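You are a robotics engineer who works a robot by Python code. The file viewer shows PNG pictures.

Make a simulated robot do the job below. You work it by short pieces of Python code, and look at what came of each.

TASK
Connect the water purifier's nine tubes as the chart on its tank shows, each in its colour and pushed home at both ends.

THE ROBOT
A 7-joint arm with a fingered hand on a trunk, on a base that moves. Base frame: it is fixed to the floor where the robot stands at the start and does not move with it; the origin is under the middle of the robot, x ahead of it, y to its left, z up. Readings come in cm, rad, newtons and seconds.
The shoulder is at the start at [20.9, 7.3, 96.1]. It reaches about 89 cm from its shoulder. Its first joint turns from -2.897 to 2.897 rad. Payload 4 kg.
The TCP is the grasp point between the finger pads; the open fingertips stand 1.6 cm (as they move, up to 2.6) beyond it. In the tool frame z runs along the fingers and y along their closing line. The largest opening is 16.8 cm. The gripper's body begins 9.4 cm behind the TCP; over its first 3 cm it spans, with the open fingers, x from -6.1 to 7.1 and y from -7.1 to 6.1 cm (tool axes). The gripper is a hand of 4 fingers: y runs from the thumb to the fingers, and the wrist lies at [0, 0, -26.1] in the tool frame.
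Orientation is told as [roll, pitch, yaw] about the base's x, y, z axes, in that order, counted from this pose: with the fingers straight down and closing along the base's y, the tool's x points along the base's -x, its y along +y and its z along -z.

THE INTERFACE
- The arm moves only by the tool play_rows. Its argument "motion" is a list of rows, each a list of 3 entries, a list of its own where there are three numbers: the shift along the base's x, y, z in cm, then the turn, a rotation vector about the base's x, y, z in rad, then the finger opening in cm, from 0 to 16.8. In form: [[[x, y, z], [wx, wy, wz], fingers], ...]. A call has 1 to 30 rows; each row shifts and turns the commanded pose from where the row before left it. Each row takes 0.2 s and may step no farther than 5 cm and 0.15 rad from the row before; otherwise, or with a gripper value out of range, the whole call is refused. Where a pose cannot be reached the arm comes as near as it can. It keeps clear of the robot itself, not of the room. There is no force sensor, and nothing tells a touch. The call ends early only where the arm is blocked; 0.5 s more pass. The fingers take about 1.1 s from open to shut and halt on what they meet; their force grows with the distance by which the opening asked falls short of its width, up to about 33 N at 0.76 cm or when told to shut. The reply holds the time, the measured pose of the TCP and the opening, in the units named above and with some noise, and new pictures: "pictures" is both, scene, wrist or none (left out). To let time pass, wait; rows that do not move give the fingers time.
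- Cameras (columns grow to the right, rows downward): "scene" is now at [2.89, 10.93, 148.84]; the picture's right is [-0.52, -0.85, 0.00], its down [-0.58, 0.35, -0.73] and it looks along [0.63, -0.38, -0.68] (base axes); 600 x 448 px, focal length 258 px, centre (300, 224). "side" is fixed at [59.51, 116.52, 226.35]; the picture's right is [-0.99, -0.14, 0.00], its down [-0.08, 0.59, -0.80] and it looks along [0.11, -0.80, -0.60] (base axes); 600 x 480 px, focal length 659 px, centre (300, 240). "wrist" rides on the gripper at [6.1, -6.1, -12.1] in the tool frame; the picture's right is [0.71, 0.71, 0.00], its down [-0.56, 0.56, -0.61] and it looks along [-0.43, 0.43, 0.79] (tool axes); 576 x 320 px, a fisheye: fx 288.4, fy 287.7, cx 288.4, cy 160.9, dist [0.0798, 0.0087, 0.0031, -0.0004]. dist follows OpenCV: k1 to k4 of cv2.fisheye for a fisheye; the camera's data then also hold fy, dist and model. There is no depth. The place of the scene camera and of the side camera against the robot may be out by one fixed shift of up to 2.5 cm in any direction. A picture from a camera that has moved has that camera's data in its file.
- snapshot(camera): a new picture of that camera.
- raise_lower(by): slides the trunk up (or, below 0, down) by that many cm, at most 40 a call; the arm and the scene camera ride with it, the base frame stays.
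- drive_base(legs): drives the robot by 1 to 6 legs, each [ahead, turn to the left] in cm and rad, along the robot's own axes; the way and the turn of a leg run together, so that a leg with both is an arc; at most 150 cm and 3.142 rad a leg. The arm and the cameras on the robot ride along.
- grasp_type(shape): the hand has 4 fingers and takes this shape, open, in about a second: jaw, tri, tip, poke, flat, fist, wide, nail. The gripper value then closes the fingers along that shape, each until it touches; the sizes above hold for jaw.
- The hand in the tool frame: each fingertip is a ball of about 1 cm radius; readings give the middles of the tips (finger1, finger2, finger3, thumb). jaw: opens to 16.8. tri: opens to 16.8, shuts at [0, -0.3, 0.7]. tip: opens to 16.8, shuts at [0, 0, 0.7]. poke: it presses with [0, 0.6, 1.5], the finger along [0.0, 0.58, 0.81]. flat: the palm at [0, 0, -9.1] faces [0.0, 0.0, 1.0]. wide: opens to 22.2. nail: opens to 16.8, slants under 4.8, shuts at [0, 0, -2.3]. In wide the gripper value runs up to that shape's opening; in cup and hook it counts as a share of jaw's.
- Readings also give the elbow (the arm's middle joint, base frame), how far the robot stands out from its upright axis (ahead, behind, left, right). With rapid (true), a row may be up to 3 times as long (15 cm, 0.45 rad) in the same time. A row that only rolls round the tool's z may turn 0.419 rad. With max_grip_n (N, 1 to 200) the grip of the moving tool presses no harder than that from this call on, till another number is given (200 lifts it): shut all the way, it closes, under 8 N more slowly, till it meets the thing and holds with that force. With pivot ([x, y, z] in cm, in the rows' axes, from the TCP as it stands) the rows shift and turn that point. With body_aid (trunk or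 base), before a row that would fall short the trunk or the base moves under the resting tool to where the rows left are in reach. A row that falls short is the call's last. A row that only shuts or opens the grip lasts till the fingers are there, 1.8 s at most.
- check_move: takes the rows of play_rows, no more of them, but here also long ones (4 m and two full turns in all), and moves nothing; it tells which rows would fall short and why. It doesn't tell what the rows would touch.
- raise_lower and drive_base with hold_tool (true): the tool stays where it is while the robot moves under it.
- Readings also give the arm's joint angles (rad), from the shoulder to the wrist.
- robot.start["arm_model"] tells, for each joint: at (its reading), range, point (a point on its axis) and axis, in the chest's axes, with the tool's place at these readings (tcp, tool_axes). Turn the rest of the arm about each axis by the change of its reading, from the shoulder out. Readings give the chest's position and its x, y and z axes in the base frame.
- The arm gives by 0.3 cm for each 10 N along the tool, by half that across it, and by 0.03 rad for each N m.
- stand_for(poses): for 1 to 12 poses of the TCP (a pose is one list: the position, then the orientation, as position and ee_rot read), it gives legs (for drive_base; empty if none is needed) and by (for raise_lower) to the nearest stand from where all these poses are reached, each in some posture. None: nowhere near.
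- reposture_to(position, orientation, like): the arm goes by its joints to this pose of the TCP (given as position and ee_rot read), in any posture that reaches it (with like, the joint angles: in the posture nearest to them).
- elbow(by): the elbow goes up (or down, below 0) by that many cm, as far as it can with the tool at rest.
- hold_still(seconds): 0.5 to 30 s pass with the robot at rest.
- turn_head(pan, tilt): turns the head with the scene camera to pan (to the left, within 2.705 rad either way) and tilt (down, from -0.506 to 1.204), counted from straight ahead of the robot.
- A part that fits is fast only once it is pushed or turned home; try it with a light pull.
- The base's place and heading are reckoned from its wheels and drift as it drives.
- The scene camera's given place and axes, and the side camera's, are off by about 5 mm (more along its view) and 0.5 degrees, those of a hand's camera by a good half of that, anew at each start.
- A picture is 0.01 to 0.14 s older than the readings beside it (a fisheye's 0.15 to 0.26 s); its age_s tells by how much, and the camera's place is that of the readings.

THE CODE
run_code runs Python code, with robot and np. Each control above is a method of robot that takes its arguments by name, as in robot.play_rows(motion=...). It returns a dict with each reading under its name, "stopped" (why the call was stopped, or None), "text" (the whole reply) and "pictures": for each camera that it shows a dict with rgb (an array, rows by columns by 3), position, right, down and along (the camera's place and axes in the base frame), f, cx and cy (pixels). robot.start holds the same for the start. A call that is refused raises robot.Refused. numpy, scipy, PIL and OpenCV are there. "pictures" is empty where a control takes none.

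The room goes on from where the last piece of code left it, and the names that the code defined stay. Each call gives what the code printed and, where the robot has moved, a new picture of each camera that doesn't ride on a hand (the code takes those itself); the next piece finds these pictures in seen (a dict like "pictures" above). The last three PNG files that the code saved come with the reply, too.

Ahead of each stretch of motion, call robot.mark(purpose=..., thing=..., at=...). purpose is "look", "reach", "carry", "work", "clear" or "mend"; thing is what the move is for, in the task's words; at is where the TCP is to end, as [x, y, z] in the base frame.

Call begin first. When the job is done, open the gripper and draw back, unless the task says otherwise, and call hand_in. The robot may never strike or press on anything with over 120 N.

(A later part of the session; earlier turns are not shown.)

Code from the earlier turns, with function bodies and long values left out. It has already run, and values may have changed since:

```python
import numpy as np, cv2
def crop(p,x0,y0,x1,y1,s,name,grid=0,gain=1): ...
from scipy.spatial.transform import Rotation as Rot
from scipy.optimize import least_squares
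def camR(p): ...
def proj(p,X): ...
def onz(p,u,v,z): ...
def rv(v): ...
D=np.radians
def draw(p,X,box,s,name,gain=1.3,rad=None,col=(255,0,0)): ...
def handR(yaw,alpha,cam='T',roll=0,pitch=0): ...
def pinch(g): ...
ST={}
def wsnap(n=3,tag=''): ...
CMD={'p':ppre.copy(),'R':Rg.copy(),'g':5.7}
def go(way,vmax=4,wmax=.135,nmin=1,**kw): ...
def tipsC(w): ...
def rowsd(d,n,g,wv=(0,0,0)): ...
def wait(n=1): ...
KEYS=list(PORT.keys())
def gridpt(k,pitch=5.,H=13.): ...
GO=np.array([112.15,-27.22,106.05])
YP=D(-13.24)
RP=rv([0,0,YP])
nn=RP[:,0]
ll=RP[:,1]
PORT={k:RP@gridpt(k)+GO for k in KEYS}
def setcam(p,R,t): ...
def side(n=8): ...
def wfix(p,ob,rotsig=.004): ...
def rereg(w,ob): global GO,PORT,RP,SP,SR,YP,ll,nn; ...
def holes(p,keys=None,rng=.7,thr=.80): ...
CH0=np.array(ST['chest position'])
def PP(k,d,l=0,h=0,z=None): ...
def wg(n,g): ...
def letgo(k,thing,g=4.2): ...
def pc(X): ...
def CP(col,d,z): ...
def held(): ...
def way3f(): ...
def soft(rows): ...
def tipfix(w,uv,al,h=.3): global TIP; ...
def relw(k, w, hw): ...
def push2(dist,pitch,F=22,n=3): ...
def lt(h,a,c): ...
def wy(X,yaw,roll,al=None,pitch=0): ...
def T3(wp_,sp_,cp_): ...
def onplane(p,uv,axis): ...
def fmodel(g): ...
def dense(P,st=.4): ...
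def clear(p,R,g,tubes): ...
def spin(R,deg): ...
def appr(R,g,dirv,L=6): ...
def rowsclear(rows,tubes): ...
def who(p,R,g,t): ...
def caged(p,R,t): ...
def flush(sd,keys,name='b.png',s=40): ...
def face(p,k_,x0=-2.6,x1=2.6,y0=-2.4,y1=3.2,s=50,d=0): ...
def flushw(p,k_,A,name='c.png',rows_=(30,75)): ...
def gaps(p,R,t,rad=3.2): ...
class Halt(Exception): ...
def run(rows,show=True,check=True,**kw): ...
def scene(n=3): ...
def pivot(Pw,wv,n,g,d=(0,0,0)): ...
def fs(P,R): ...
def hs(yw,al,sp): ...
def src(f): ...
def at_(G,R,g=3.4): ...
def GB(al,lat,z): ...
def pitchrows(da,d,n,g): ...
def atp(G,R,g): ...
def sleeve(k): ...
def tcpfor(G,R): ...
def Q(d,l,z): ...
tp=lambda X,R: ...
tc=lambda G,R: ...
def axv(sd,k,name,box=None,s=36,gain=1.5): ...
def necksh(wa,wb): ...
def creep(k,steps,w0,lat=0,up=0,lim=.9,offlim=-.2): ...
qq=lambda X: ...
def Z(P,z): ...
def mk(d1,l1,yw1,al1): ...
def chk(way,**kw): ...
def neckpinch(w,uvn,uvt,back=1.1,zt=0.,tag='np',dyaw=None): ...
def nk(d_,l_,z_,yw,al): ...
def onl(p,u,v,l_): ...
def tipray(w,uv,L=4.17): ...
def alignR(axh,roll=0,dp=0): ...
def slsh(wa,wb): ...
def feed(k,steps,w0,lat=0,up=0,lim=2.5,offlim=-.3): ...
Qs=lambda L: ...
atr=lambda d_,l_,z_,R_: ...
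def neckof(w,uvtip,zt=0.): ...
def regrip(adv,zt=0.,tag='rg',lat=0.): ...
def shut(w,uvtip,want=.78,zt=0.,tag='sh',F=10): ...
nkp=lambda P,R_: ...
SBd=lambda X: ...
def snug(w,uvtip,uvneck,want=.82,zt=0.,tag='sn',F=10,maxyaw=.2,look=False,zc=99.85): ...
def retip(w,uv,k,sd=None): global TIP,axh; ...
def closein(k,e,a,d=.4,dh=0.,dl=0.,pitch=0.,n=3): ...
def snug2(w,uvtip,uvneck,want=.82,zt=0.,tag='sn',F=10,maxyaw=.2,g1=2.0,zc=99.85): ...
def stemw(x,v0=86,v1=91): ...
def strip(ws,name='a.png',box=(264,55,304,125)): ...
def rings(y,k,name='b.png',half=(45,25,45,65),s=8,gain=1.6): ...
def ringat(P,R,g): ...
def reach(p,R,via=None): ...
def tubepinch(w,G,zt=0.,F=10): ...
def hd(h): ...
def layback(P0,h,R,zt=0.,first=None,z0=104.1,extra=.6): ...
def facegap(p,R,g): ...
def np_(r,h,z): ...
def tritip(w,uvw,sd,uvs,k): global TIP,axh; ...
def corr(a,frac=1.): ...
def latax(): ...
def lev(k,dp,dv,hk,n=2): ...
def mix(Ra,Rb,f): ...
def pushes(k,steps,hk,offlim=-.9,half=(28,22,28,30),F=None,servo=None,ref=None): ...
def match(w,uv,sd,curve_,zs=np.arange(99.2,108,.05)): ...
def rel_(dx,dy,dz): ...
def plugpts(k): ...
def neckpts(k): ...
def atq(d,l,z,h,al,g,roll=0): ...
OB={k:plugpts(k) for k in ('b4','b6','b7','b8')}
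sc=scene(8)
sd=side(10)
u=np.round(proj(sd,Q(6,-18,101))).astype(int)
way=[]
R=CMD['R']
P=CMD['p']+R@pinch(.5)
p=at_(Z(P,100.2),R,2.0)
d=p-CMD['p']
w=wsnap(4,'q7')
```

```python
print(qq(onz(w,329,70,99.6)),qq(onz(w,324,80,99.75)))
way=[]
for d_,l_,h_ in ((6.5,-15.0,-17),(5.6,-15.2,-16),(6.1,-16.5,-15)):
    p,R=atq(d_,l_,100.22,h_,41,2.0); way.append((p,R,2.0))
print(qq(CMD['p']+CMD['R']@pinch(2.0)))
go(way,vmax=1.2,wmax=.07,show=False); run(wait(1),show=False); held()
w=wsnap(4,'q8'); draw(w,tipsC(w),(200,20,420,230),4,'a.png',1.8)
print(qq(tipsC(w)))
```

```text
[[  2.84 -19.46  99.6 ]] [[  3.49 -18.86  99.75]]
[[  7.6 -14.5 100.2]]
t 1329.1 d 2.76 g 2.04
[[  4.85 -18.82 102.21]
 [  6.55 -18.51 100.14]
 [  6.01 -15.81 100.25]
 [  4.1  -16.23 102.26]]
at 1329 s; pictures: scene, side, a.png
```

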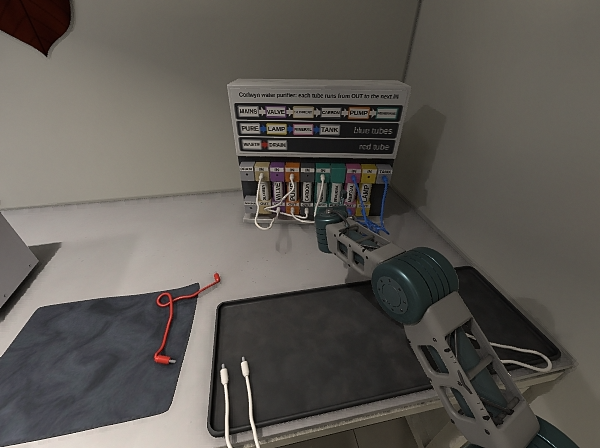

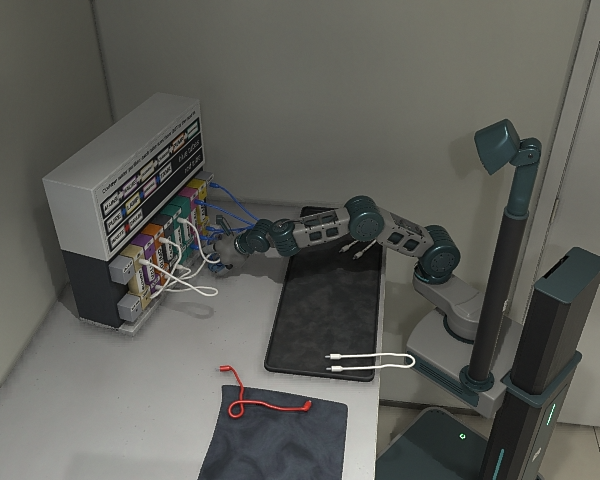

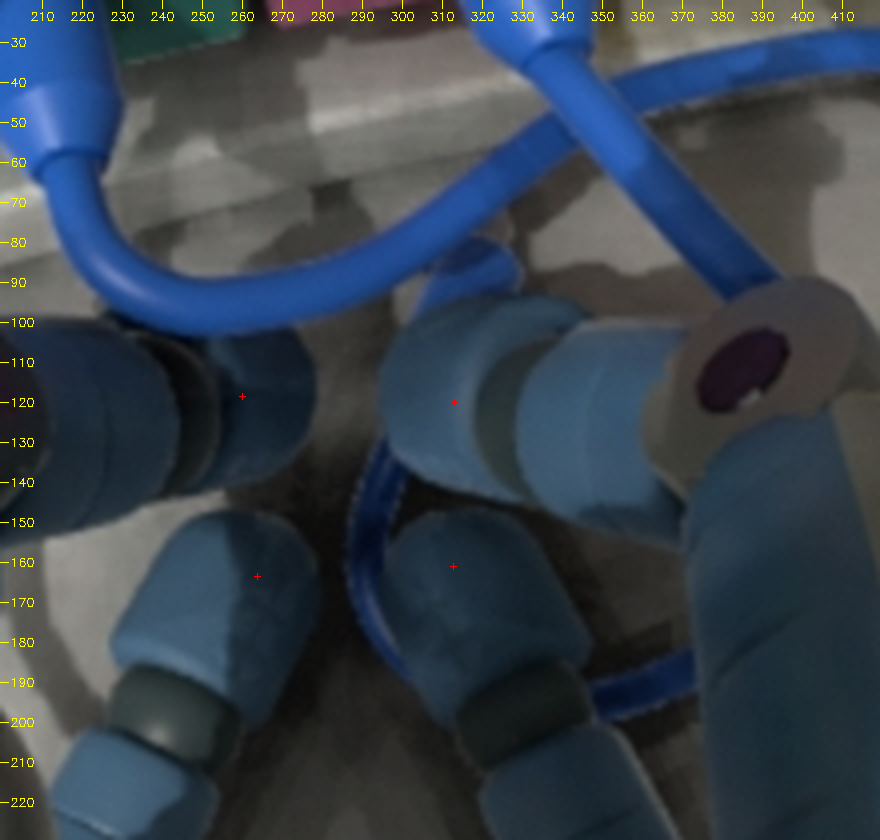

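```python
T=onz(w,326,72,99.6); S=onz(w,320,82,99.75); pts=[onz(w,*uv,z) for uv,z in (((291,160),99.5),((295,140),99.6),((300,128),99.7))]; print(qq(T),qq(S),qq(np.array(pts)))
m=tipsC(w)[1:3].mean(0); print(qq(m))
off=m-(CMD['p']+CMD['R']@pinch(2.0)); off[2]=0; print(off)
def tgt(G,h,al,g,z):
    R=handR(YP+D(h),D(al)); return (at_(Z(G-off,z),R,g),R,g)
G1=pts[1]; way=[tgt(pts[0]*.6+pts[1]*.4,-20,40,2.1,100.22),tgt(G1+.1*hd(-30),-26,39,2.1,100.22)]
for p,R,g in way: print(clear(p,R,g,OB))
go(way,vmax=1.2,wmax=.07,show=False); run(wait(1),show=False); held()
w=wsnap(4,'q9'); draw(w,tipsC(w),(200,20,420,230),4,'a.png',1.8)
print(qq(tipsC(w)))
```

```text
[[  1.1  -21.02  99.6 ]] [[  1.76 -20.4   99.75]] [[  6.05 -17.37  99.5 ]
 [  4.97 -17.91  99.6 ]
 [  4.35 -18.38  99.7 ]]
[[  6.28 -17.16 100.19]]
[-0.33 -0.6   0.  ]
{'b4': 7.4, 'b6': 1.1, 'b7': 2.7, 'b8': 5.5, 'nb4': 7.0, 'nb7': 0.9, 'nb8': 4.4, 'tab': 0.1, 'face': 2.3}
{'b4': 7.5, 'b6': 0.2, 'b7': 2.2, 'b8': 5.1, 'nb4': 7.1, 'nb7': 0.5, 'nb8': 4.1, 'tab': 0.1, 'face': 1.5}
t 1331.0 d 2.88 g 2.11
[[  4.43 -19.56 102.48]
 [  5.88 -18.89 100.27]
 [  4.79 -16.23 100.33]
 [  3.2  -17.14 102.41]]
at 1331 s; pictures: scene, side, a.png
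```

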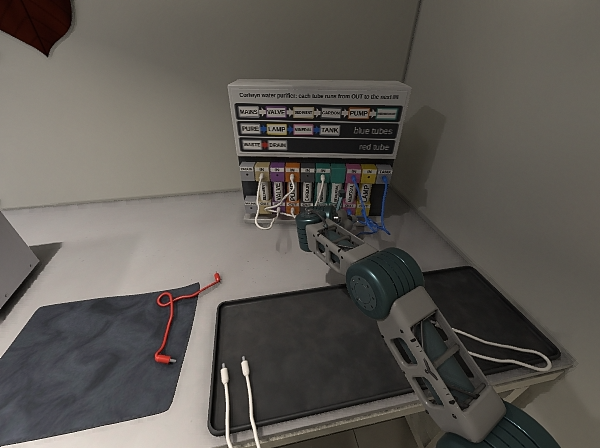

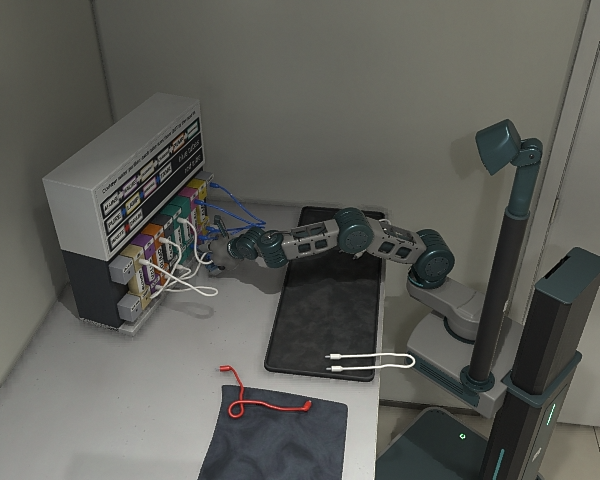

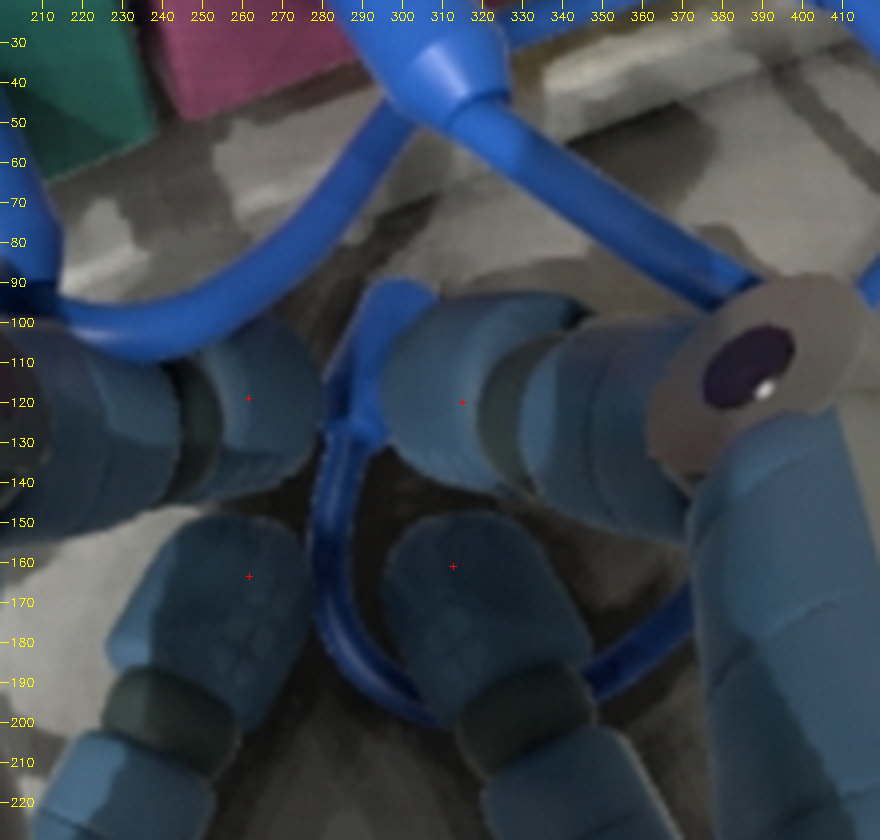

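```python
w9=w
for z in (99.75,100.4): print(qq(onz(w,288,128,z)),qq(onz(w,302,92,z-.2)))
N=onz(w,288,128,100.2); G=onz(w,283,141,100.0); m=tipsC(w)[1:3].mean(0); print(qq(m),qq(G))
off=m-(CMD['p']+CMD['R']@pinch(2.1)); off[2]=0; print(off)
way=[tgt((G+m)/2,-30,39,2.2,100.25),tgt(G,-34,39,2.3,100.25)]
for p,R,g in way: print(clear(p,R,g,OB))
go(way,vmax=1.2,wmax=.08,show=False); run(wait(1),show=False); held()
w=wsnap(4,'q10'); draw(w,tipsC(w),(200,20,420,230),4,'a.png',1.8)
print(qq(tipsC(w)))
```

```text
[[  3.31 -18.56  99.75]] [[  1.42 -20.45  99.55]]
[[  3.53 -18.46 100.4 ]] [[  1.71 -20.28 100.2 ]]
[[  5.34 -17.56 100.3 ]] [[  4.   -17.91 100.  ]]
[-0.68 -0.11  0.  ]
{'b4': 7.5, 'b6': -0.7, 'b7': 1.7, 'b8': 4.6, 'nb4': 6.4, 'nb7': 0.1, 'nb8': 3.8, 'tab': 0.1, 'face': 0.7}
{'b4': 6.8, 'b6': -1.2, 'b7': 1.2, 'b8': 4.3, 'nb4': 5.5, 'nb7': -0.4, 'nb8': 3.6, 'tab': 0.1, 'face': 0.0}
t 1333.2 d 1.63 g 2.27
[[  3.52 -18.9  102.59]
 [  4.31 -18.23 101.24]
 [  3.45 -16.84 101.25]
 [  2.68 -17.45 102.56]]
at 1334 s; pictures: scene, side, a.png
```

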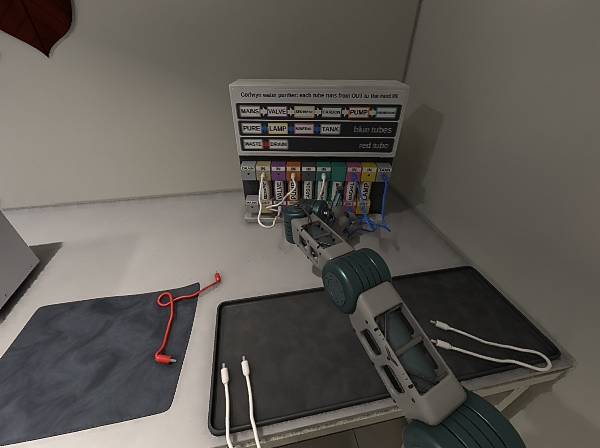

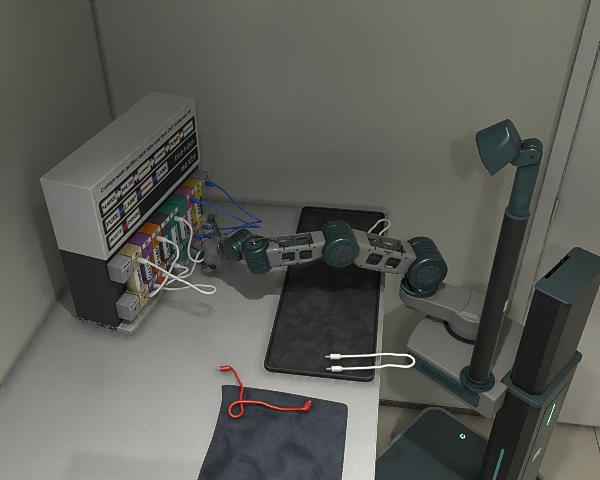

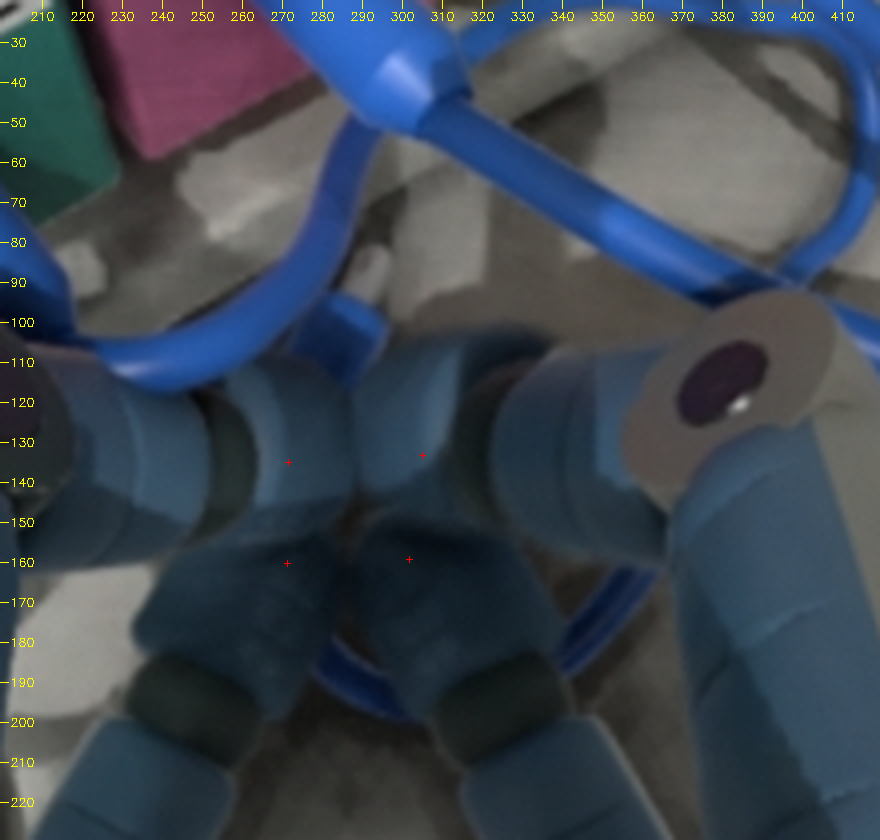

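```python
print({k:ST[k] for k in ST if k in('position','gripper_width','fingertips','t')},CMD['p'],w['pt'])
robot.mark(purpose='mend',thing='blue tube, loose end',at=[float(x) for x in Q(6,-17,102)])
p,R,g=tgt(Q(5.9,-17.2,100),-28,39,2.3,100.8); go([(p,R,g)],vmax=1.2,wmax=.08,show=False); run(wg(2,2.3),show=False); held()
w=wsnap(4,'q11'); draw(w,tipsC(w),(0,0,576,320),2,'a.png',1.8)
print(qq(tipsC(w))); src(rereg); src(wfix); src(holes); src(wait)
```

```text
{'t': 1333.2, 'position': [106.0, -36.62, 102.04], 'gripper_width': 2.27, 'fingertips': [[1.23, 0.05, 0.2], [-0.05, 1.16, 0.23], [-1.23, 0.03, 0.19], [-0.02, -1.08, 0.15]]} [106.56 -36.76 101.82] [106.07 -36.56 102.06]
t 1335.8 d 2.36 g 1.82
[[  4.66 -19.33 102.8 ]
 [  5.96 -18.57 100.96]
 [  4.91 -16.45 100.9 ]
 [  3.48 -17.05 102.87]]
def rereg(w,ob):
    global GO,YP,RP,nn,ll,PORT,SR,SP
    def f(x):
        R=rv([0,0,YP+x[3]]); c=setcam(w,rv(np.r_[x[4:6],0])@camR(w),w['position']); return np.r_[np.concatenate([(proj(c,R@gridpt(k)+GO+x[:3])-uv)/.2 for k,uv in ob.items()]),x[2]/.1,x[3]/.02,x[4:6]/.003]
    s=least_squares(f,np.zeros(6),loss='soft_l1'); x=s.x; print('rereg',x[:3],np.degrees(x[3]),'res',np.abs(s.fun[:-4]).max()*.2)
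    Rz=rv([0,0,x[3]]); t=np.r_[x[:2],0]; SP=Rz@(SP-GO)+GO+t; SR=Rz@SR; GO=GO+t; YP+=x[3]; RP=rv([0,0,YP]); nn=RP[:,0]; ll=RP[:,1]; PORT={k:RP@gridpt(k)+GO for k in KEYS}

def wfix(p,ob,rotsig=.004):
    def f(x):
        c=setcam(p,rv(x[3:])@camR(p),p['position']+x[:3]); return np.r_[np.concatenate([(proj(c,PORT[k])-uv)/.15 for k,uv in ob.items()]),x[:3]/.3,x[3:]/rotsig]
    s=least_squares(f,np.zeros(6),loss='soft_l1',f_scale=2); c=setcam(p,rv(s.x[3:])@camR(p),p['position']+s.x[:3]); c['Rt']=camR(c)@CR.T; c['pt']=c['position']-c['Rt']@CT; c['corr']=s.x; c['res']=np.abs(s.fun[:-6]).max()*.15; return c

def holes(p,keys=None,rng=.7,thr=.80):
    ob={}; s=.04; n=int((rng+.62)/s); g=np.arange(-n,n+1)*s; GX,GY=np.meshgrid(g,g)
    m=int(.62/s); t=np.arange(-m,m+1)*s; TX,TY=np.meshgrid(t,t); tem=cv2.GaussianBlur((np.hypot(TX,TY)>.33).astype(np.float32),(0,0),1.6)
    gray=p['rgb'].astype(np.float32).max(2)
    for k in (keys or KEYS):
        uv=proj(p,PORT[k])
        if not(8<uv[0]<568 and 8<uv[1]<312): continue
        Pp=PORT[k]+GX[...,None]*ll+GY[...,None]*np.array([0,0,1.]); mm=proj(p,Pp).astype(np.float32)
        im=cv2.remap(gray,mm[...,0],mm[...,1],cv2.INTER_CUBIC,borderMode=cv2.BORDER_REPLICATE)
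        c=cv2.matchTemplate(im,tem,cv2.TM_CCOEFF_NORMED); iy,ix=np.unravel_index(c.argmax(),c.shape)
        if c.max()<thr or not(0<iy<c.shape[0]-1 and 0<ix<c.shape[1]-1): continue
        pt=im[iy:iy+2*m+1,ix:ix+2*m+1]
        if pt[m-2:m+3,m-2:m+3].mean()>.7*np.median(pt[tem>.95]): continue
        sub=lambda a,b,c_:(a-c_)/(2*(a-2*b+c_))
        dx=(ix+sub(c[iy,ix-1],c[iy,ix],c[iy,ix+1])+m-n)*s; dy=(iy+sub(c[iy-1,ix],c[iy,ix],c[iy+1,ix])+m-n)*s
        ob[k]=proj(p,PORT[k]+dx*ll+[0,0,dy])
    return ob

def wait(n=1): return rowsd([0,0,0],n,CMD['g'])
at 1336 s; pictures: scene, side, a.png
```

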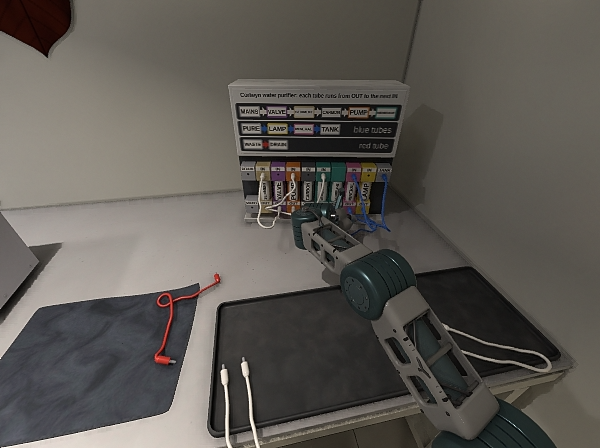

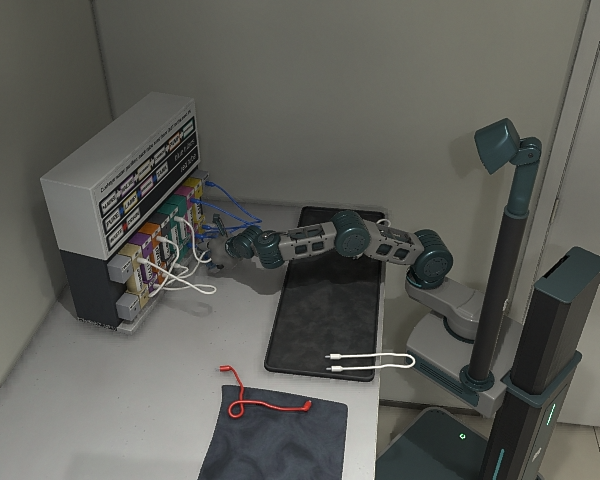

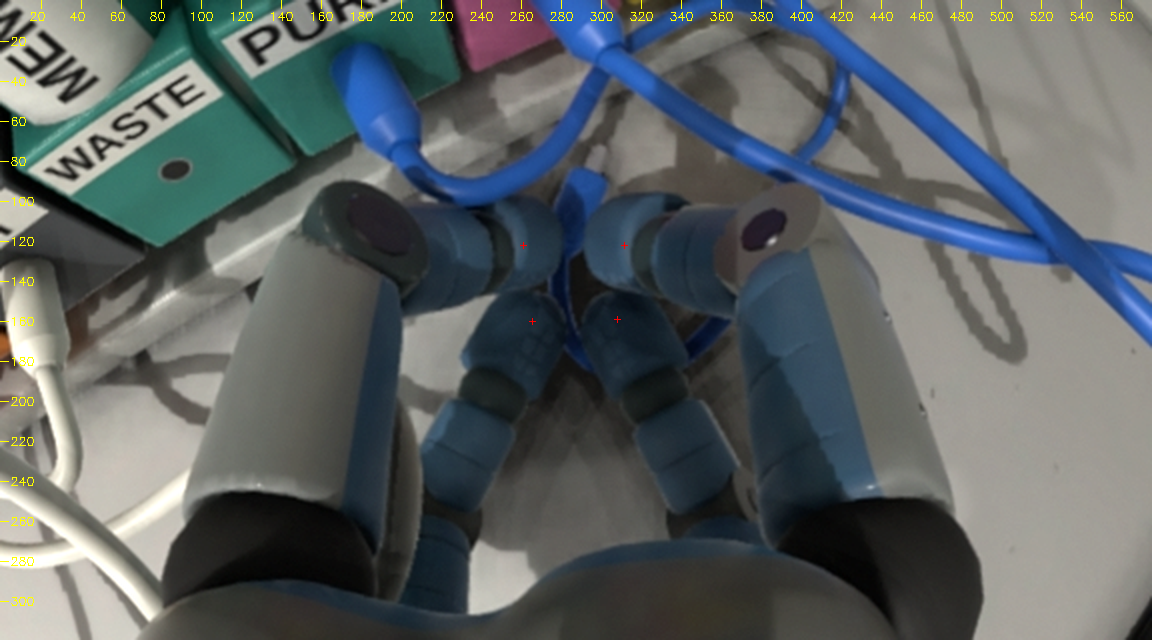

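```python
sd0=sd; sd=side(12)
g0=sd0['rgb'].astype(np.float32).mean(2); g1=sd['rgb'].astype(np.float32).mean(2)
def shiftat(X,h=9,r=7):
    u=proj(sd0,X); ui=np.round(u).astype(int); K=4
    a=cv2.resize(g0[ui[1]-h:ui[1]+h+1,ui[0]-h:ui[0]+h+1],None,fx=K,fy=K,interpolation=cv2.INTER_CUBIC); b=cv2.resize(g1[ui[1]-h-r:ui[1]+h+r+1,ui[0]-h-r:ui[0]+h+r+1],None,fx=K,fy=K,interpolation=cv2.INTER_CUBIC)
    c=cv2.matchTemplate(b,a,cv2.TM_CCOEFF_NORMED); iy,ix=np.unravel_index(c.argmax(),c.shape); sub=lambda a,b,c_:(a-c_)/(2*(a-2*b+c_))
    return np.array([ix+sub(*c[iy,ix-1:ix+2]),iy+sub(*c[iy-1:iy+2,ix])])/K-r,c.max()
XS=[Q(-1,15,106),Q(-1,15,119),Q(-1,10,112),Q(-1,0,119),Q(-1,-10,119),Q(-1,-20,119),Q(-1,-25,119),Q(-1,10,130),Q(-1,0,130),Q(-1,-10,130),Q(-1,-20,130),Q(-1,10,137),Q(-1,-20,137)]
obs=[]
for X in XS:
    try: s_,c_=shiftat(X)
    except Exception as e: continue
    print(qq(X),s_.round(2),round(c_,3)); 
    if c_>.93: obs.append((X,s_))
def f(x): return np.concatenate([proj(sd0,rv([0,0,x[2]])@(X-GO)+GO+[x[0],x[1],0])-proj(sd0,X)-s_ for X,s_ in obs])
s=least_squares(f,np.zeros(3),loss='soft_l1',f_scale=.15); xm=s.x; print(xm[:2],np.degrees(xm[2]),np.abs(s.fun).max(),GO,PORT['b0'])
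for k in ('b0','b3','b6','b9'): print(k,RP.T@(rv([0,0,xm[2]])@(PORT[k]-GO)+GO+[xm[0],xm[1],0]-PORT[k]))
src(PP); print(CH0)
```

```text
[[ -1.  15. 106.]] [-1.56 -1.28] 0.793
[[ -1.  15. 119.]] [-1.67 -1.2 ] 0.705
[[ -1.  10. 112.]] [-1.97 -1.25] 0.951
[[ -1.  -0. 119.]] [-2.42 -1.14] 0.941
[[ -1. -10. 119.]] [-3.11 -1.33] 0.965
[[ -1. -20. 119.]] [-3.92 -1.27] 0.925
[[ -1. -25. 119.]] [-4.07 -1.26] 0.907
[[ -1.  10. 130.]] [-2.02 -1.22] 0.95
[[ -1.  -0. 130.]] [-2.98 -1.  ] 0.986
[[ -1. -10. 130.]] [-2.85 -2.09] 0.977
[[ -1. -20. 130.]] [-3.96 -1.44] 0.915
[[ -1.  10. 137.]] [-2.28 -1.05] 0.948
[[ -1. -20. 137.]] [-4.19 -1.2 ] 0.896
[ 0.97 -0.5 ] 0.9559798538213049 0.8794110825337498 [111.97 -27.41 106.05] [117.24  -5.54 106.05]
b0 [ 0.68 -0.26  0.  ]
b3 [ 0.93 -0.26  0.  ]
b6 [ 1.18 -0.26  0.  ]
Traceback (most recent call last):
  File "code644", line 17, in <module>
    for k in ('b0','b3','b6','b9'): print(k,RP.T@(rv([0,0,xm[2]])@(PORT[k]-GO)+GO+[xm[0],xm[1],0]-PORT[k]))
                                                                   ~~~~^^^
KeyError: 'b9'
at 1336 s; pictures: none, as the robot has not moved
```

```python
def setmach(t,dy):
    global GO,YP,RP,nn,ll,PORT
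    GO=GO+np.r_[t[:2],0]; YP+=dy; RP=rv([0,0,YP]); nn=RP[:,0]; ll=RP[:,1]; PORT={k:RP@gridpt(k)+GO for k in KEYS}
setmach(xm[:2],xm[2])
def remach(w,ob,apply=True,ysig=.01):
    def f(x):
        R=rv([0,0,YP+x[3]]); c=setcam(w,rv(np.r_[x[4:6],0])@camR(w),w['position']); return np.r_[np.concatenate([(proj(c,R@gridpt(k)+GO+x[:3])-uv)/.2 for k,uv in ob.items()]),x[2]/.1,x[3]/ysig,x[4:6]/.003]
    s=least_squares(f,np.zeros(6),loss='soft_l1'); x=s.x; print('remach',RP.T@x[:3],np.degrees(x[3]),'res',np.abs(s.fun[:-4]).max()*.2)
    if apply: setmach(x[:2],x[3])
OB={k:plugpts(k) for k in ('b4','b6','b7','b8')}; OB.update({'n'+k:neckpts(k) for k in ('b4','b7','b8')})
w=wsnap(5,'q12'); ob=holes(w,['b5'],thr=.7); print(ob,proj(w,PORT['b5']))
draw(w,np.vstack([tipsC(w),[PORT['b6']-2.8*nn,PORT['b7']-2.8*nn]]),(190,10,370,210),4.5,'a.png',2.0)
print(qq(tipsC(w)))
flush(sd,['b4','b6','b7','b8','t7','t9','t5'],'b.png')
```

```text
{'b5': array([87.34, 84.69])} [84.85 85.02]
[[  5.91 -18.97 102.8 ]
 [  7.2  -18.19 100.96]
 [  6.11 -16.09 100.9 ]
 [  4.69 -16.72 102.87]]
at 1336 s; pictures: a.png, b.png
```

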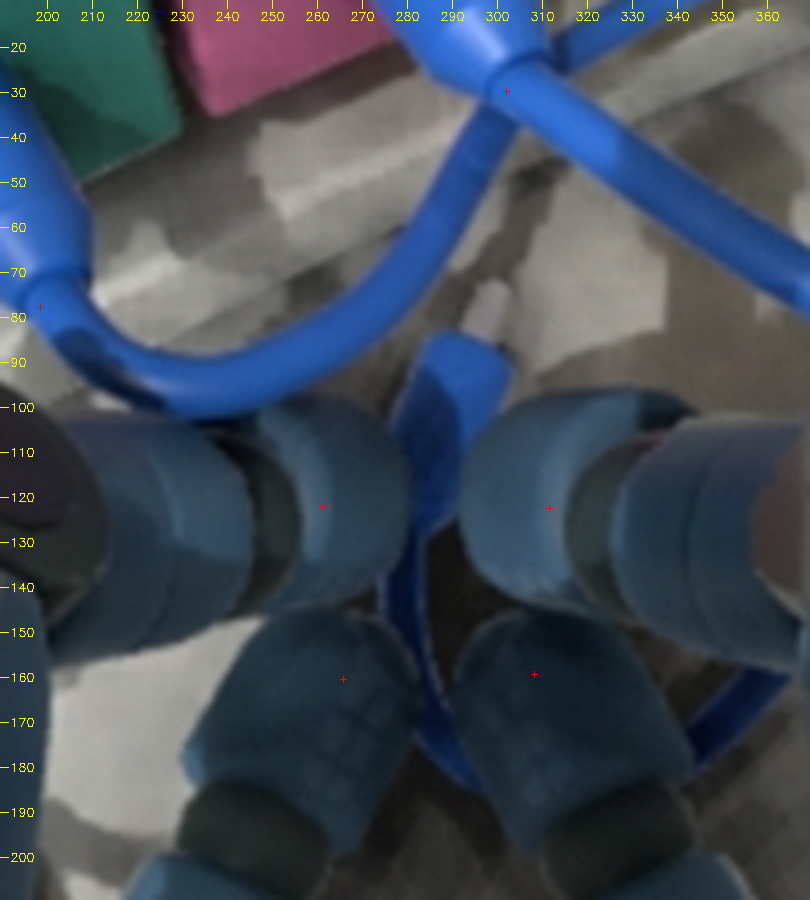

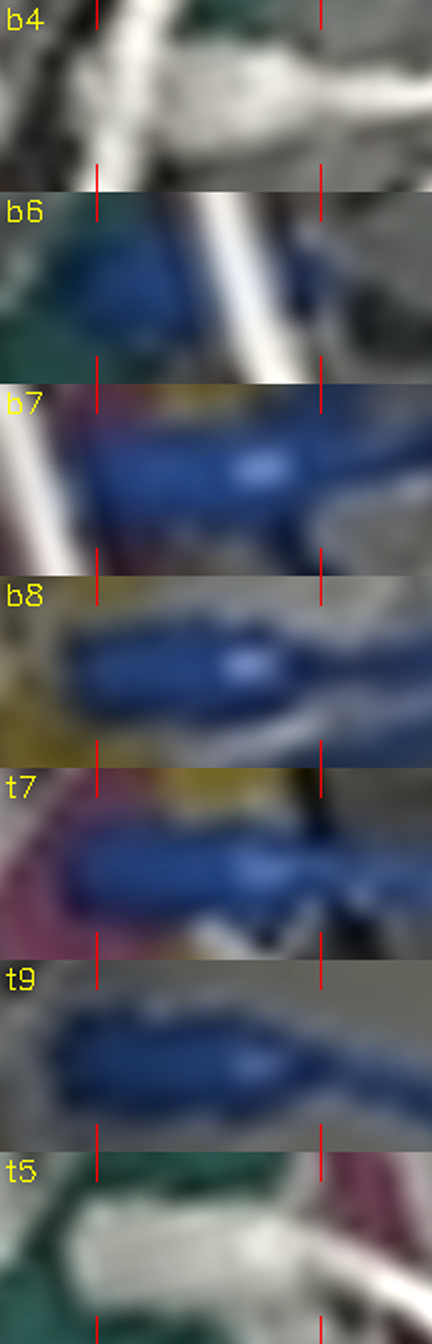

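```python
T=onz(w,300,73,99.6)
for z in (99.75,100.1,100.4): N=onz(w,280,128,z); print(qq(T),qq(N),np.linalg.norm(T-N).round(2))
N=onz(w,280,128,100.)
for h in (-25,-32,-40,-47):
    for al in (33,38,43):
        R=handR(YP+D(h),D(al)); G=Z(N-.6*hd(-35),100.1); print(h,al,{k:v for k,v in clear(at_(G,R,2.),R,2.,OB).items() if k in('b6','b7','nb7','face')},clear(at_(G,R,.7),R,.7,OB)['b6'])
```

```text
[[  1.57 -20.9   99.6 ]] [[  4.43 -17.86  99.75]] 4.18
[[  1.57 -20.9   99.6 ]] [[  4.54 -17.81 100.1 ]] 4.32
[[  1.57 -20.9   99.6 ]] [[  4.64 -17.77 100.4 ]] 4.46
-25 33 {'b6': 1.1, 'b7': 2.8, 'nb7': 1.2, 'face': 2.1} 1.9
-25 38 {'b6': 0.7, 'b7': 2.6, 'nb7': 0.9, 'face': 1.9} 1.5
-25 43 {'b6': 0.2, 'b7': 2.3, 'nb7': 0.6, 'face': 1.7} 1.0
-32 33 {'b6': 0.8, 'b7': 3.0, 'nb7': 1.4, 'face': 2.0} 1.6
-32 38 {'b6': 0.3, 'b7': 2.8, 'nb7': 1.2, 'face': 1.8} 1.1
-32 43 {'b6': -0.1, 'b7': 2.6, 'nb7': 0.9, 'face': 1.7} 0.6
-40 33 {'b6': 0.4, 'b7': 3.2, 'nb7': 1.7, 'face': 2.0} 1.1
-40 38 {'b6': -0.0, 'b7': 3.1, 'nb7': 1.4, 'face': 1.8} 0.6
-40 43 {'b6': -0.4, 'b7': 2.9, 'nb7': 1.2, 'face': 1.7} 0.2
-47 33 {'b6': 0.0, 'b7': 3.0, 'nb7': 1.9, 'face': 2.0} 0.7
-47 38 {'b6': -0.3, 'b7': 2.9, 'nb7': 1.6, 'face': 1.7} 0.2
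-47 43 {'b6': -0.6, 'b7': 2.6, 'nb7': 1.4, 'face': 1.3} -0.2
at 1336 s; pictures: none, as the robot has not moved
```

```python
N=onz(w,280,128,99.75); m=tipsC(w)[1:3].mean(0)
off=(w['pt']+w['Rt']@pinch(2.3))-(CMD['p']+CMD['R']@pinch(2.3)); print(off); off[2]=0
robot.mark(purpose='reach',thing='blue tube, second plug',at=[float(x) for x in Z(N,102)])
G=N-.62*hd(-36)
p,R,g=tgt(m*.6+G*.4,-30,37,2.7,100.8); print(clear(p,R,g,OB)); 
run(rowsd(p-CMD['p'],1,2.7,Rot.from_matrix(R@CMD['R'].T).as_rotvec())+wg(2,2.7),show=False,check=False); held()
w=wsnap(4,'q13'); draw(w,tipsC(w),(190,10,370,210),4.5,'a.png',2.0); print(qq(tipsC(w)),ST['fingertips'])
```

```text
[-0.38 -0.46 -0.11]
{'b4': 7.2, 'b6': 0.6, 'b7': 2.7, 'b8': 5.7, 'nb4': 6.7, 'nb7': 1.1, 'nb8': 4.9, 'tab': 0.7, 'face': 2.2}
t 1336.9 d 3.28 g 2.85
[[  5.22 -19.82 103.3 ]
 [  6.95 -18.84 100.75]
 [  5.33 -15.99 100.75]
 [  3.89 -17.03 103.29]] [[2.31, 0.01, 0.63], [0.05, 2.32, 0.56], [-2.29, 0.02, 0.57], [0.01, -2.05, 0.45]]
at 1337 s; pictures: scene, side, a.png
```

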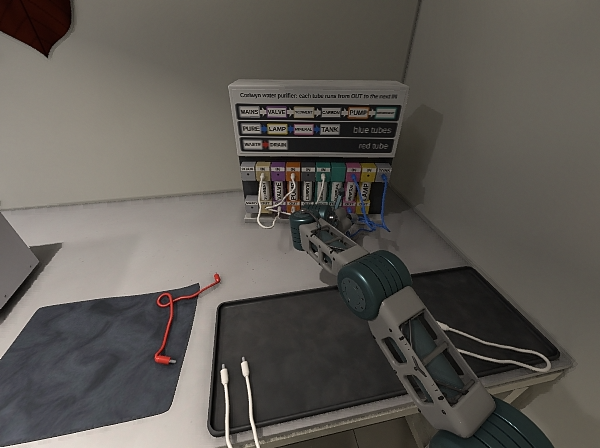

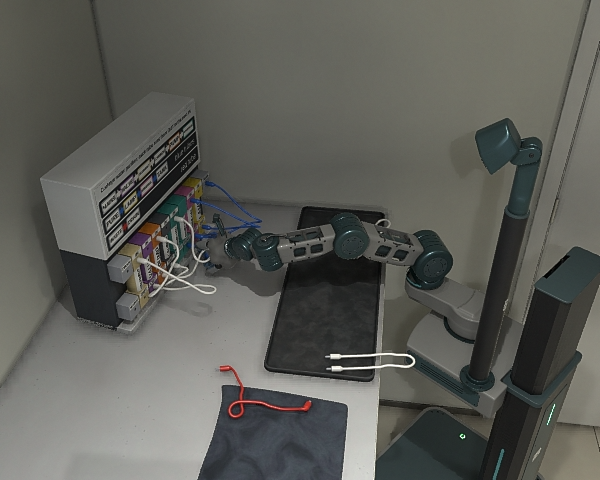

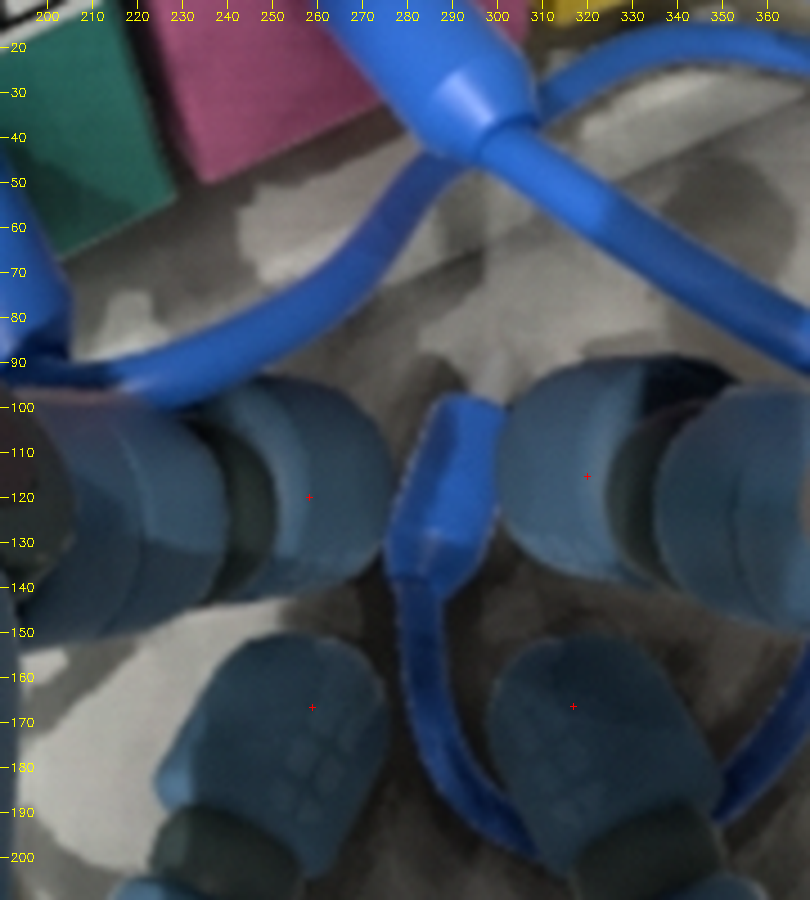

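```python
N=onz(w,283,140,99.75); T=onz(w,301,85,99.6); m=tipsC(w)[1:3].mean(0); print(qq(N),qq(T),np.linalg.norm(T-N),qq(m))
off=(w['pt']+w['Rt']@pinch(2.7))-(CMD['p']+CMD['R']@pinch(2.7)); print(off); off[2]=0
G=N-.62*hd(-36)
def wrows(way):
    rows=[]; pp,RR=CMD['p'],CMD['R']
    for p,R,g in way: rows+=rowsd(p-pp,1,g,Rot.from_matrix(R@RR.T).as_rotvec()); pp,RR=p,R
    return rows
way=[tgt(m*.65+G*.35,-31,37,2.3,100.3),tgt(G-.1*hd(-36),-33,37,1.85,100.17)]
for p,R,g in way: print(clear(p,R,g,OB))
run(wrows(way)+wg(2,1.85),show=False,check=False); held()
w=wsnap(4,'q14'); draw(w,tipsC(w),(190,10,370,210),4.5,'a.png',2.0); print(qq(tipsC(w)),ST['fingertips'])
```

```text
[[  4.3  -18.12  99.75]] [[  1.45 -21.11  99.6 ]] 4.141152401839056 [[  6.14 -17.42 100.75]]
[-0.47 -0.61 -0.11]
{'b4': 7.2, 'b6': 0.7, 'b7': 2.9, 'b8': 5.9, 'nb4': 6.6, 'nb7': 1.3, 'nb8': 5.0, 'tab': 0.2, 'face': 2.1}
{'b4': 7.0, 'b6': 0.2, 'b7': 2.7, 'b8': 5.8, 'nb4': 6.2, 'nb7': 1.1, 'nb8': 4.9, 'tab': 0.0, 'face': 1.5}
t 1338.4 d 1.68 g 2.22
[[  4.78 -18.79 102.35]
 [  5.54 -18.19 100.99]
 [  4.59 -16.8  101.  ]
 [  4.04 -17.42 102.31]] [[1.21, 0.03, 0.15], [-0.03, 1.15, 0.19], [-1.2, -0.06, 0.22], [0.03, -0.99, 0.09]]
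at 1338 s; pictures: scene, side, a.png
```

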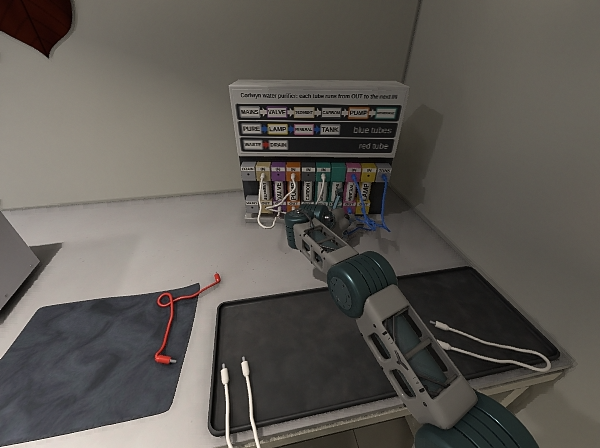

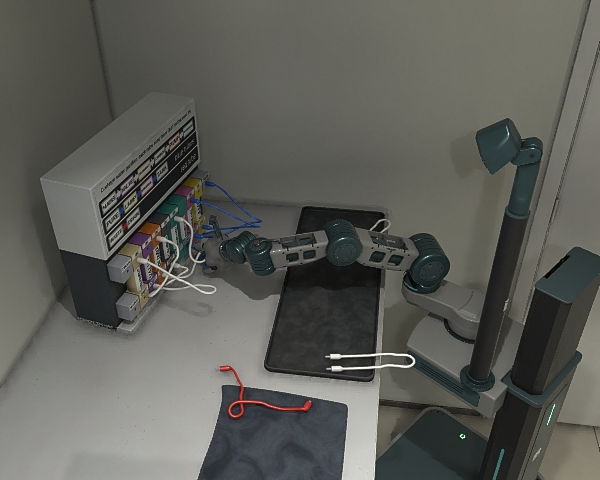

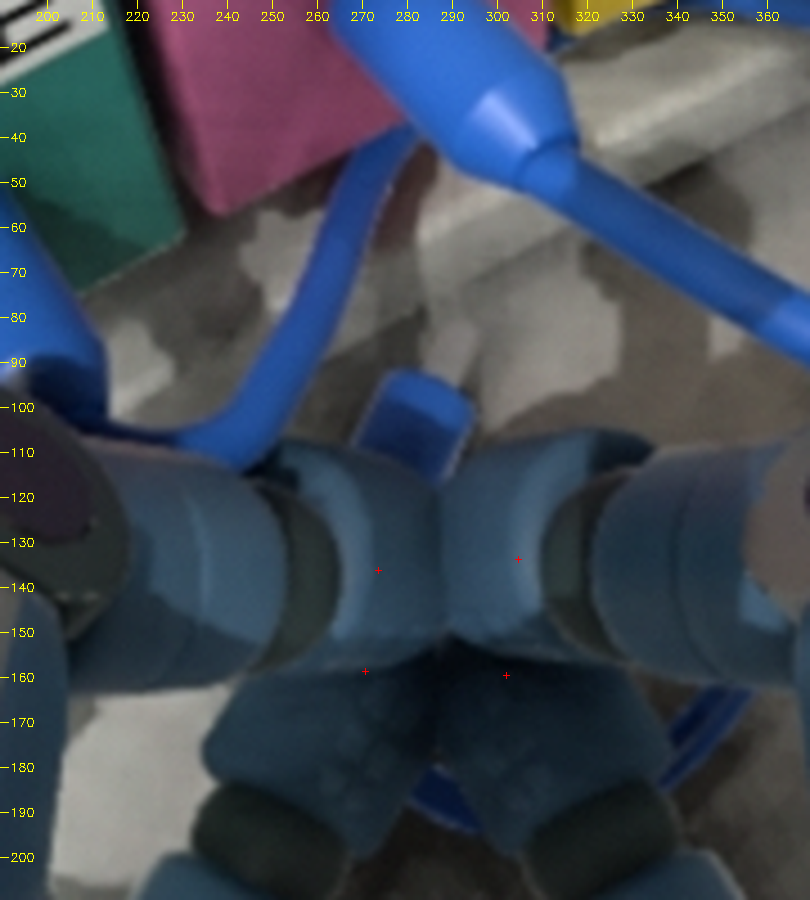

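```python
robot.mark(purpose='mend',thing='blue tube, second plug',at=[float(x) for x in Z(N,102)])
G=N-.62*hd(-32)
way=[tgt(G-.9*hd(-30),-30,36,1.85,100.5),tgt(G-1.6*hd(-30),-27,34,2.7,100.75),tgt(G-1.5*hd(-30),-25,33,2.7,100.7)]
run(wrows(way)+wg(2,2.7),show=False,check=False); held()
way=[tgt(G-1.1*hd(-30),-25,33,2.1,100.35)]
run(wrows(way)+wg(2,2.1),show=False,check=False); held()
w=wsnap(4,'q15'); draw(w,tipsC(w),(150,10,370,210),4,'a.png',2.0); print(qq(tipsC(w)),ST['fingertips'])
```

```text
t 1340.0 d 3.23 g 2.87
t 1341.1 d 2.66 g 1.9
[[  4.8  -19.02 102.53]
 [  6.06 -18.39 100.36]
 [  4.93 -15.98 100.28]
 [  3.57 -16.55 102.49]] [[1.84, 0.0, 0.67], [-0.02, 1.79, 0.67], [-1.94, -0.05, 0.71], [-0.09, -1.96, 0.75]]
at 1342 s; pictures: scene, side, a.png
```

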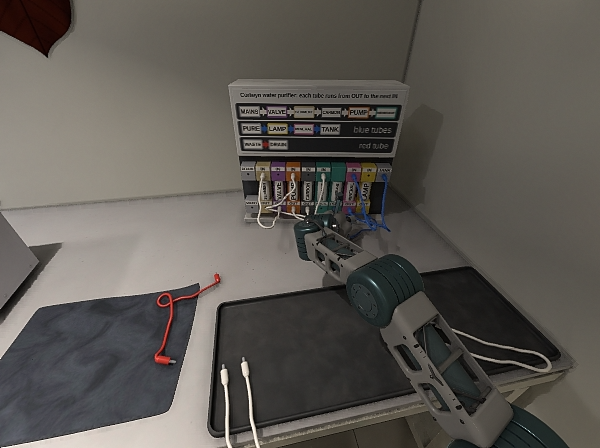

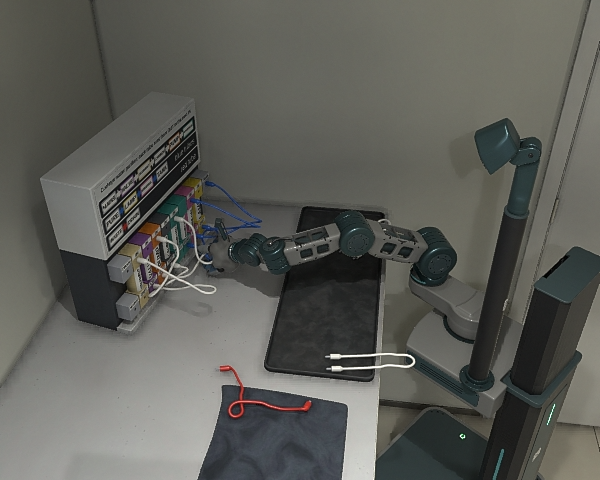

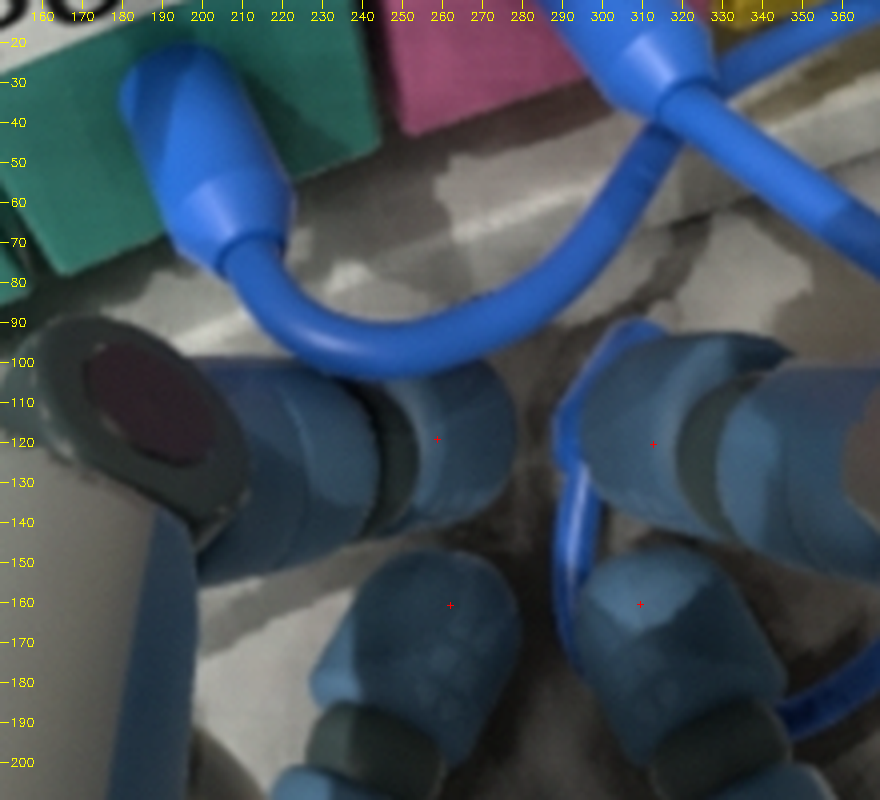

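```python
for z in (99.75,100.2): print(qq(onz(w,295,127,z)),qq(onz(w,310,92,z-.1)))
N=onz(w,295,127,99.95)
OB['b6']=dense([PORT['b6']-.2*nn,PORT['b6']-2.9*nn],.2); OB['b7']=dense([PORT['b7']-.2*nn,PORT['b7']-2.9*nn],.2)
print('now',clear(w['pt'],w['Rt'],1.9,OB))
for h in (-5,-12,-19,-26):
    for al in (29,34,40):
      for ro in (0,):
        R=handR(YP+D(h),D(al),roll=D(ro)); G=Z(N-.55*hd(-28),100.15); print(h,al,ro,{k:v for k,v in clear(at_(G,R,1.8),R,1.8,OB).items() if k in('b6','b7','nb7','tab')},clear(at_(G,R,.7),R,.7,OB)['b6'])
```

```text
[[  3.56 -18.68  99.75]] [[  1.63 -20.69  99.65]]
[[  3.76 -18.58 100.2 ]] [[  1.87 -20.52 100.1 ]]
now {'b4': 7.7, 'b6': 0.7, 'b7': 2.5, 'b8': 6.0, 'nb4': 7.0, 'nb7': 1.6, 'nb8': 5.0, 'tab': 0.2, 'face': 2.6}
-5 29 0 {'b6': 0.9, 'b7': 1.2, 'nb7': 0.5, 'tab': 0.0} 1.6
-5 34 0 {'b6': 0.5, 'b7': 0.9, 'nb7': 0.2, 'tab': 0.0} 1.2
-5 40 0 {'b6': -0.1, 'b7': 0.6, 'nb7': 0.0, 'tab': 0.0} 0.6
-12 29 0 {'b6': 0.6, 'b7': 1.4, 'nb7': 0.6, 'tab': 0.0} 1.2
-12 34 0 {'b6': 0.1, 'b7': 1.1, 'nb7': 0.3, 'tab': 0.0} 0.8
-12 40 0 {'b6': -0.4, 'b7': 0.8, 'nb7': 0.1, 'tab': 0.0} 0.2
-19 29 0 {'b6': 0.2, 'b7': 1.5, 'nb7': 0.7, 'tab': 0.0} 0.9
-19 34 0 {'b6': -0.2, 'b7': 1.3, 'nb7': 0.5, 'tab': 0.0} 0.4
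-19 40 0 {'b6': -0.7, 'b7': 1.0, 'nb7': 0.2, 'tab': 0.0} -0.2
-26 29 0 {'b6': -0.2, 'b7': 1.7, 'nb7': 0.9, 'tab': 0.0} 0.4
-26 34 0 {'b6': -0.5, 'b7': 1.5, 'nb7': 0.6, 'tab': 0.0} -0.1
-26 40 0 {'b6': -0.9, 'b7': 1.2, 'nb7': 0.4, 'tab': 0.0} -0.6
at 1342 s; pictures: none, as the robot has not moved
```

```python
off=(w['pt']+w['Rt']@pinch(2.1))-(CMD['p']+CMD['R']@pinch(2.1)); print(off); off[2]=0
way=[tgt(Q(6.3,-17.3,100),-22,33,2.1,100.2),tgt(Q(7.4,-17.4,100),-19,33,2.1,100.2),tgt(Q(8.4,-17.6,100),-17,33,2.1,100.2)]
run(wrows(way)+wg(2,2.1),show=False,check=False); held()
w=wsnap(4,'q16'); draw(w,tipsC(w),(170,10,520,230),3,'a.png',2.0); print(qq(tipsC(w)),ST['fingertips'])
```

```text
[-0.25 -0.66 -0.09]
t 1342.8 d 2.79 g 2.14
[[  7.17 -19.32 102.43]
 [  8.67 -18.85 100.16]
 [  7.75 -16.21 100.12]
 [  6.31 -16.62 102.36]] [[1.94, 0.01, 0.69], [-0.02, 1.96, 0.61], [-1.98, -0.03, 0.71], [-0.09, -1.96, 0.75]]
at 1343 s; pictures: scene, side, a.png
```

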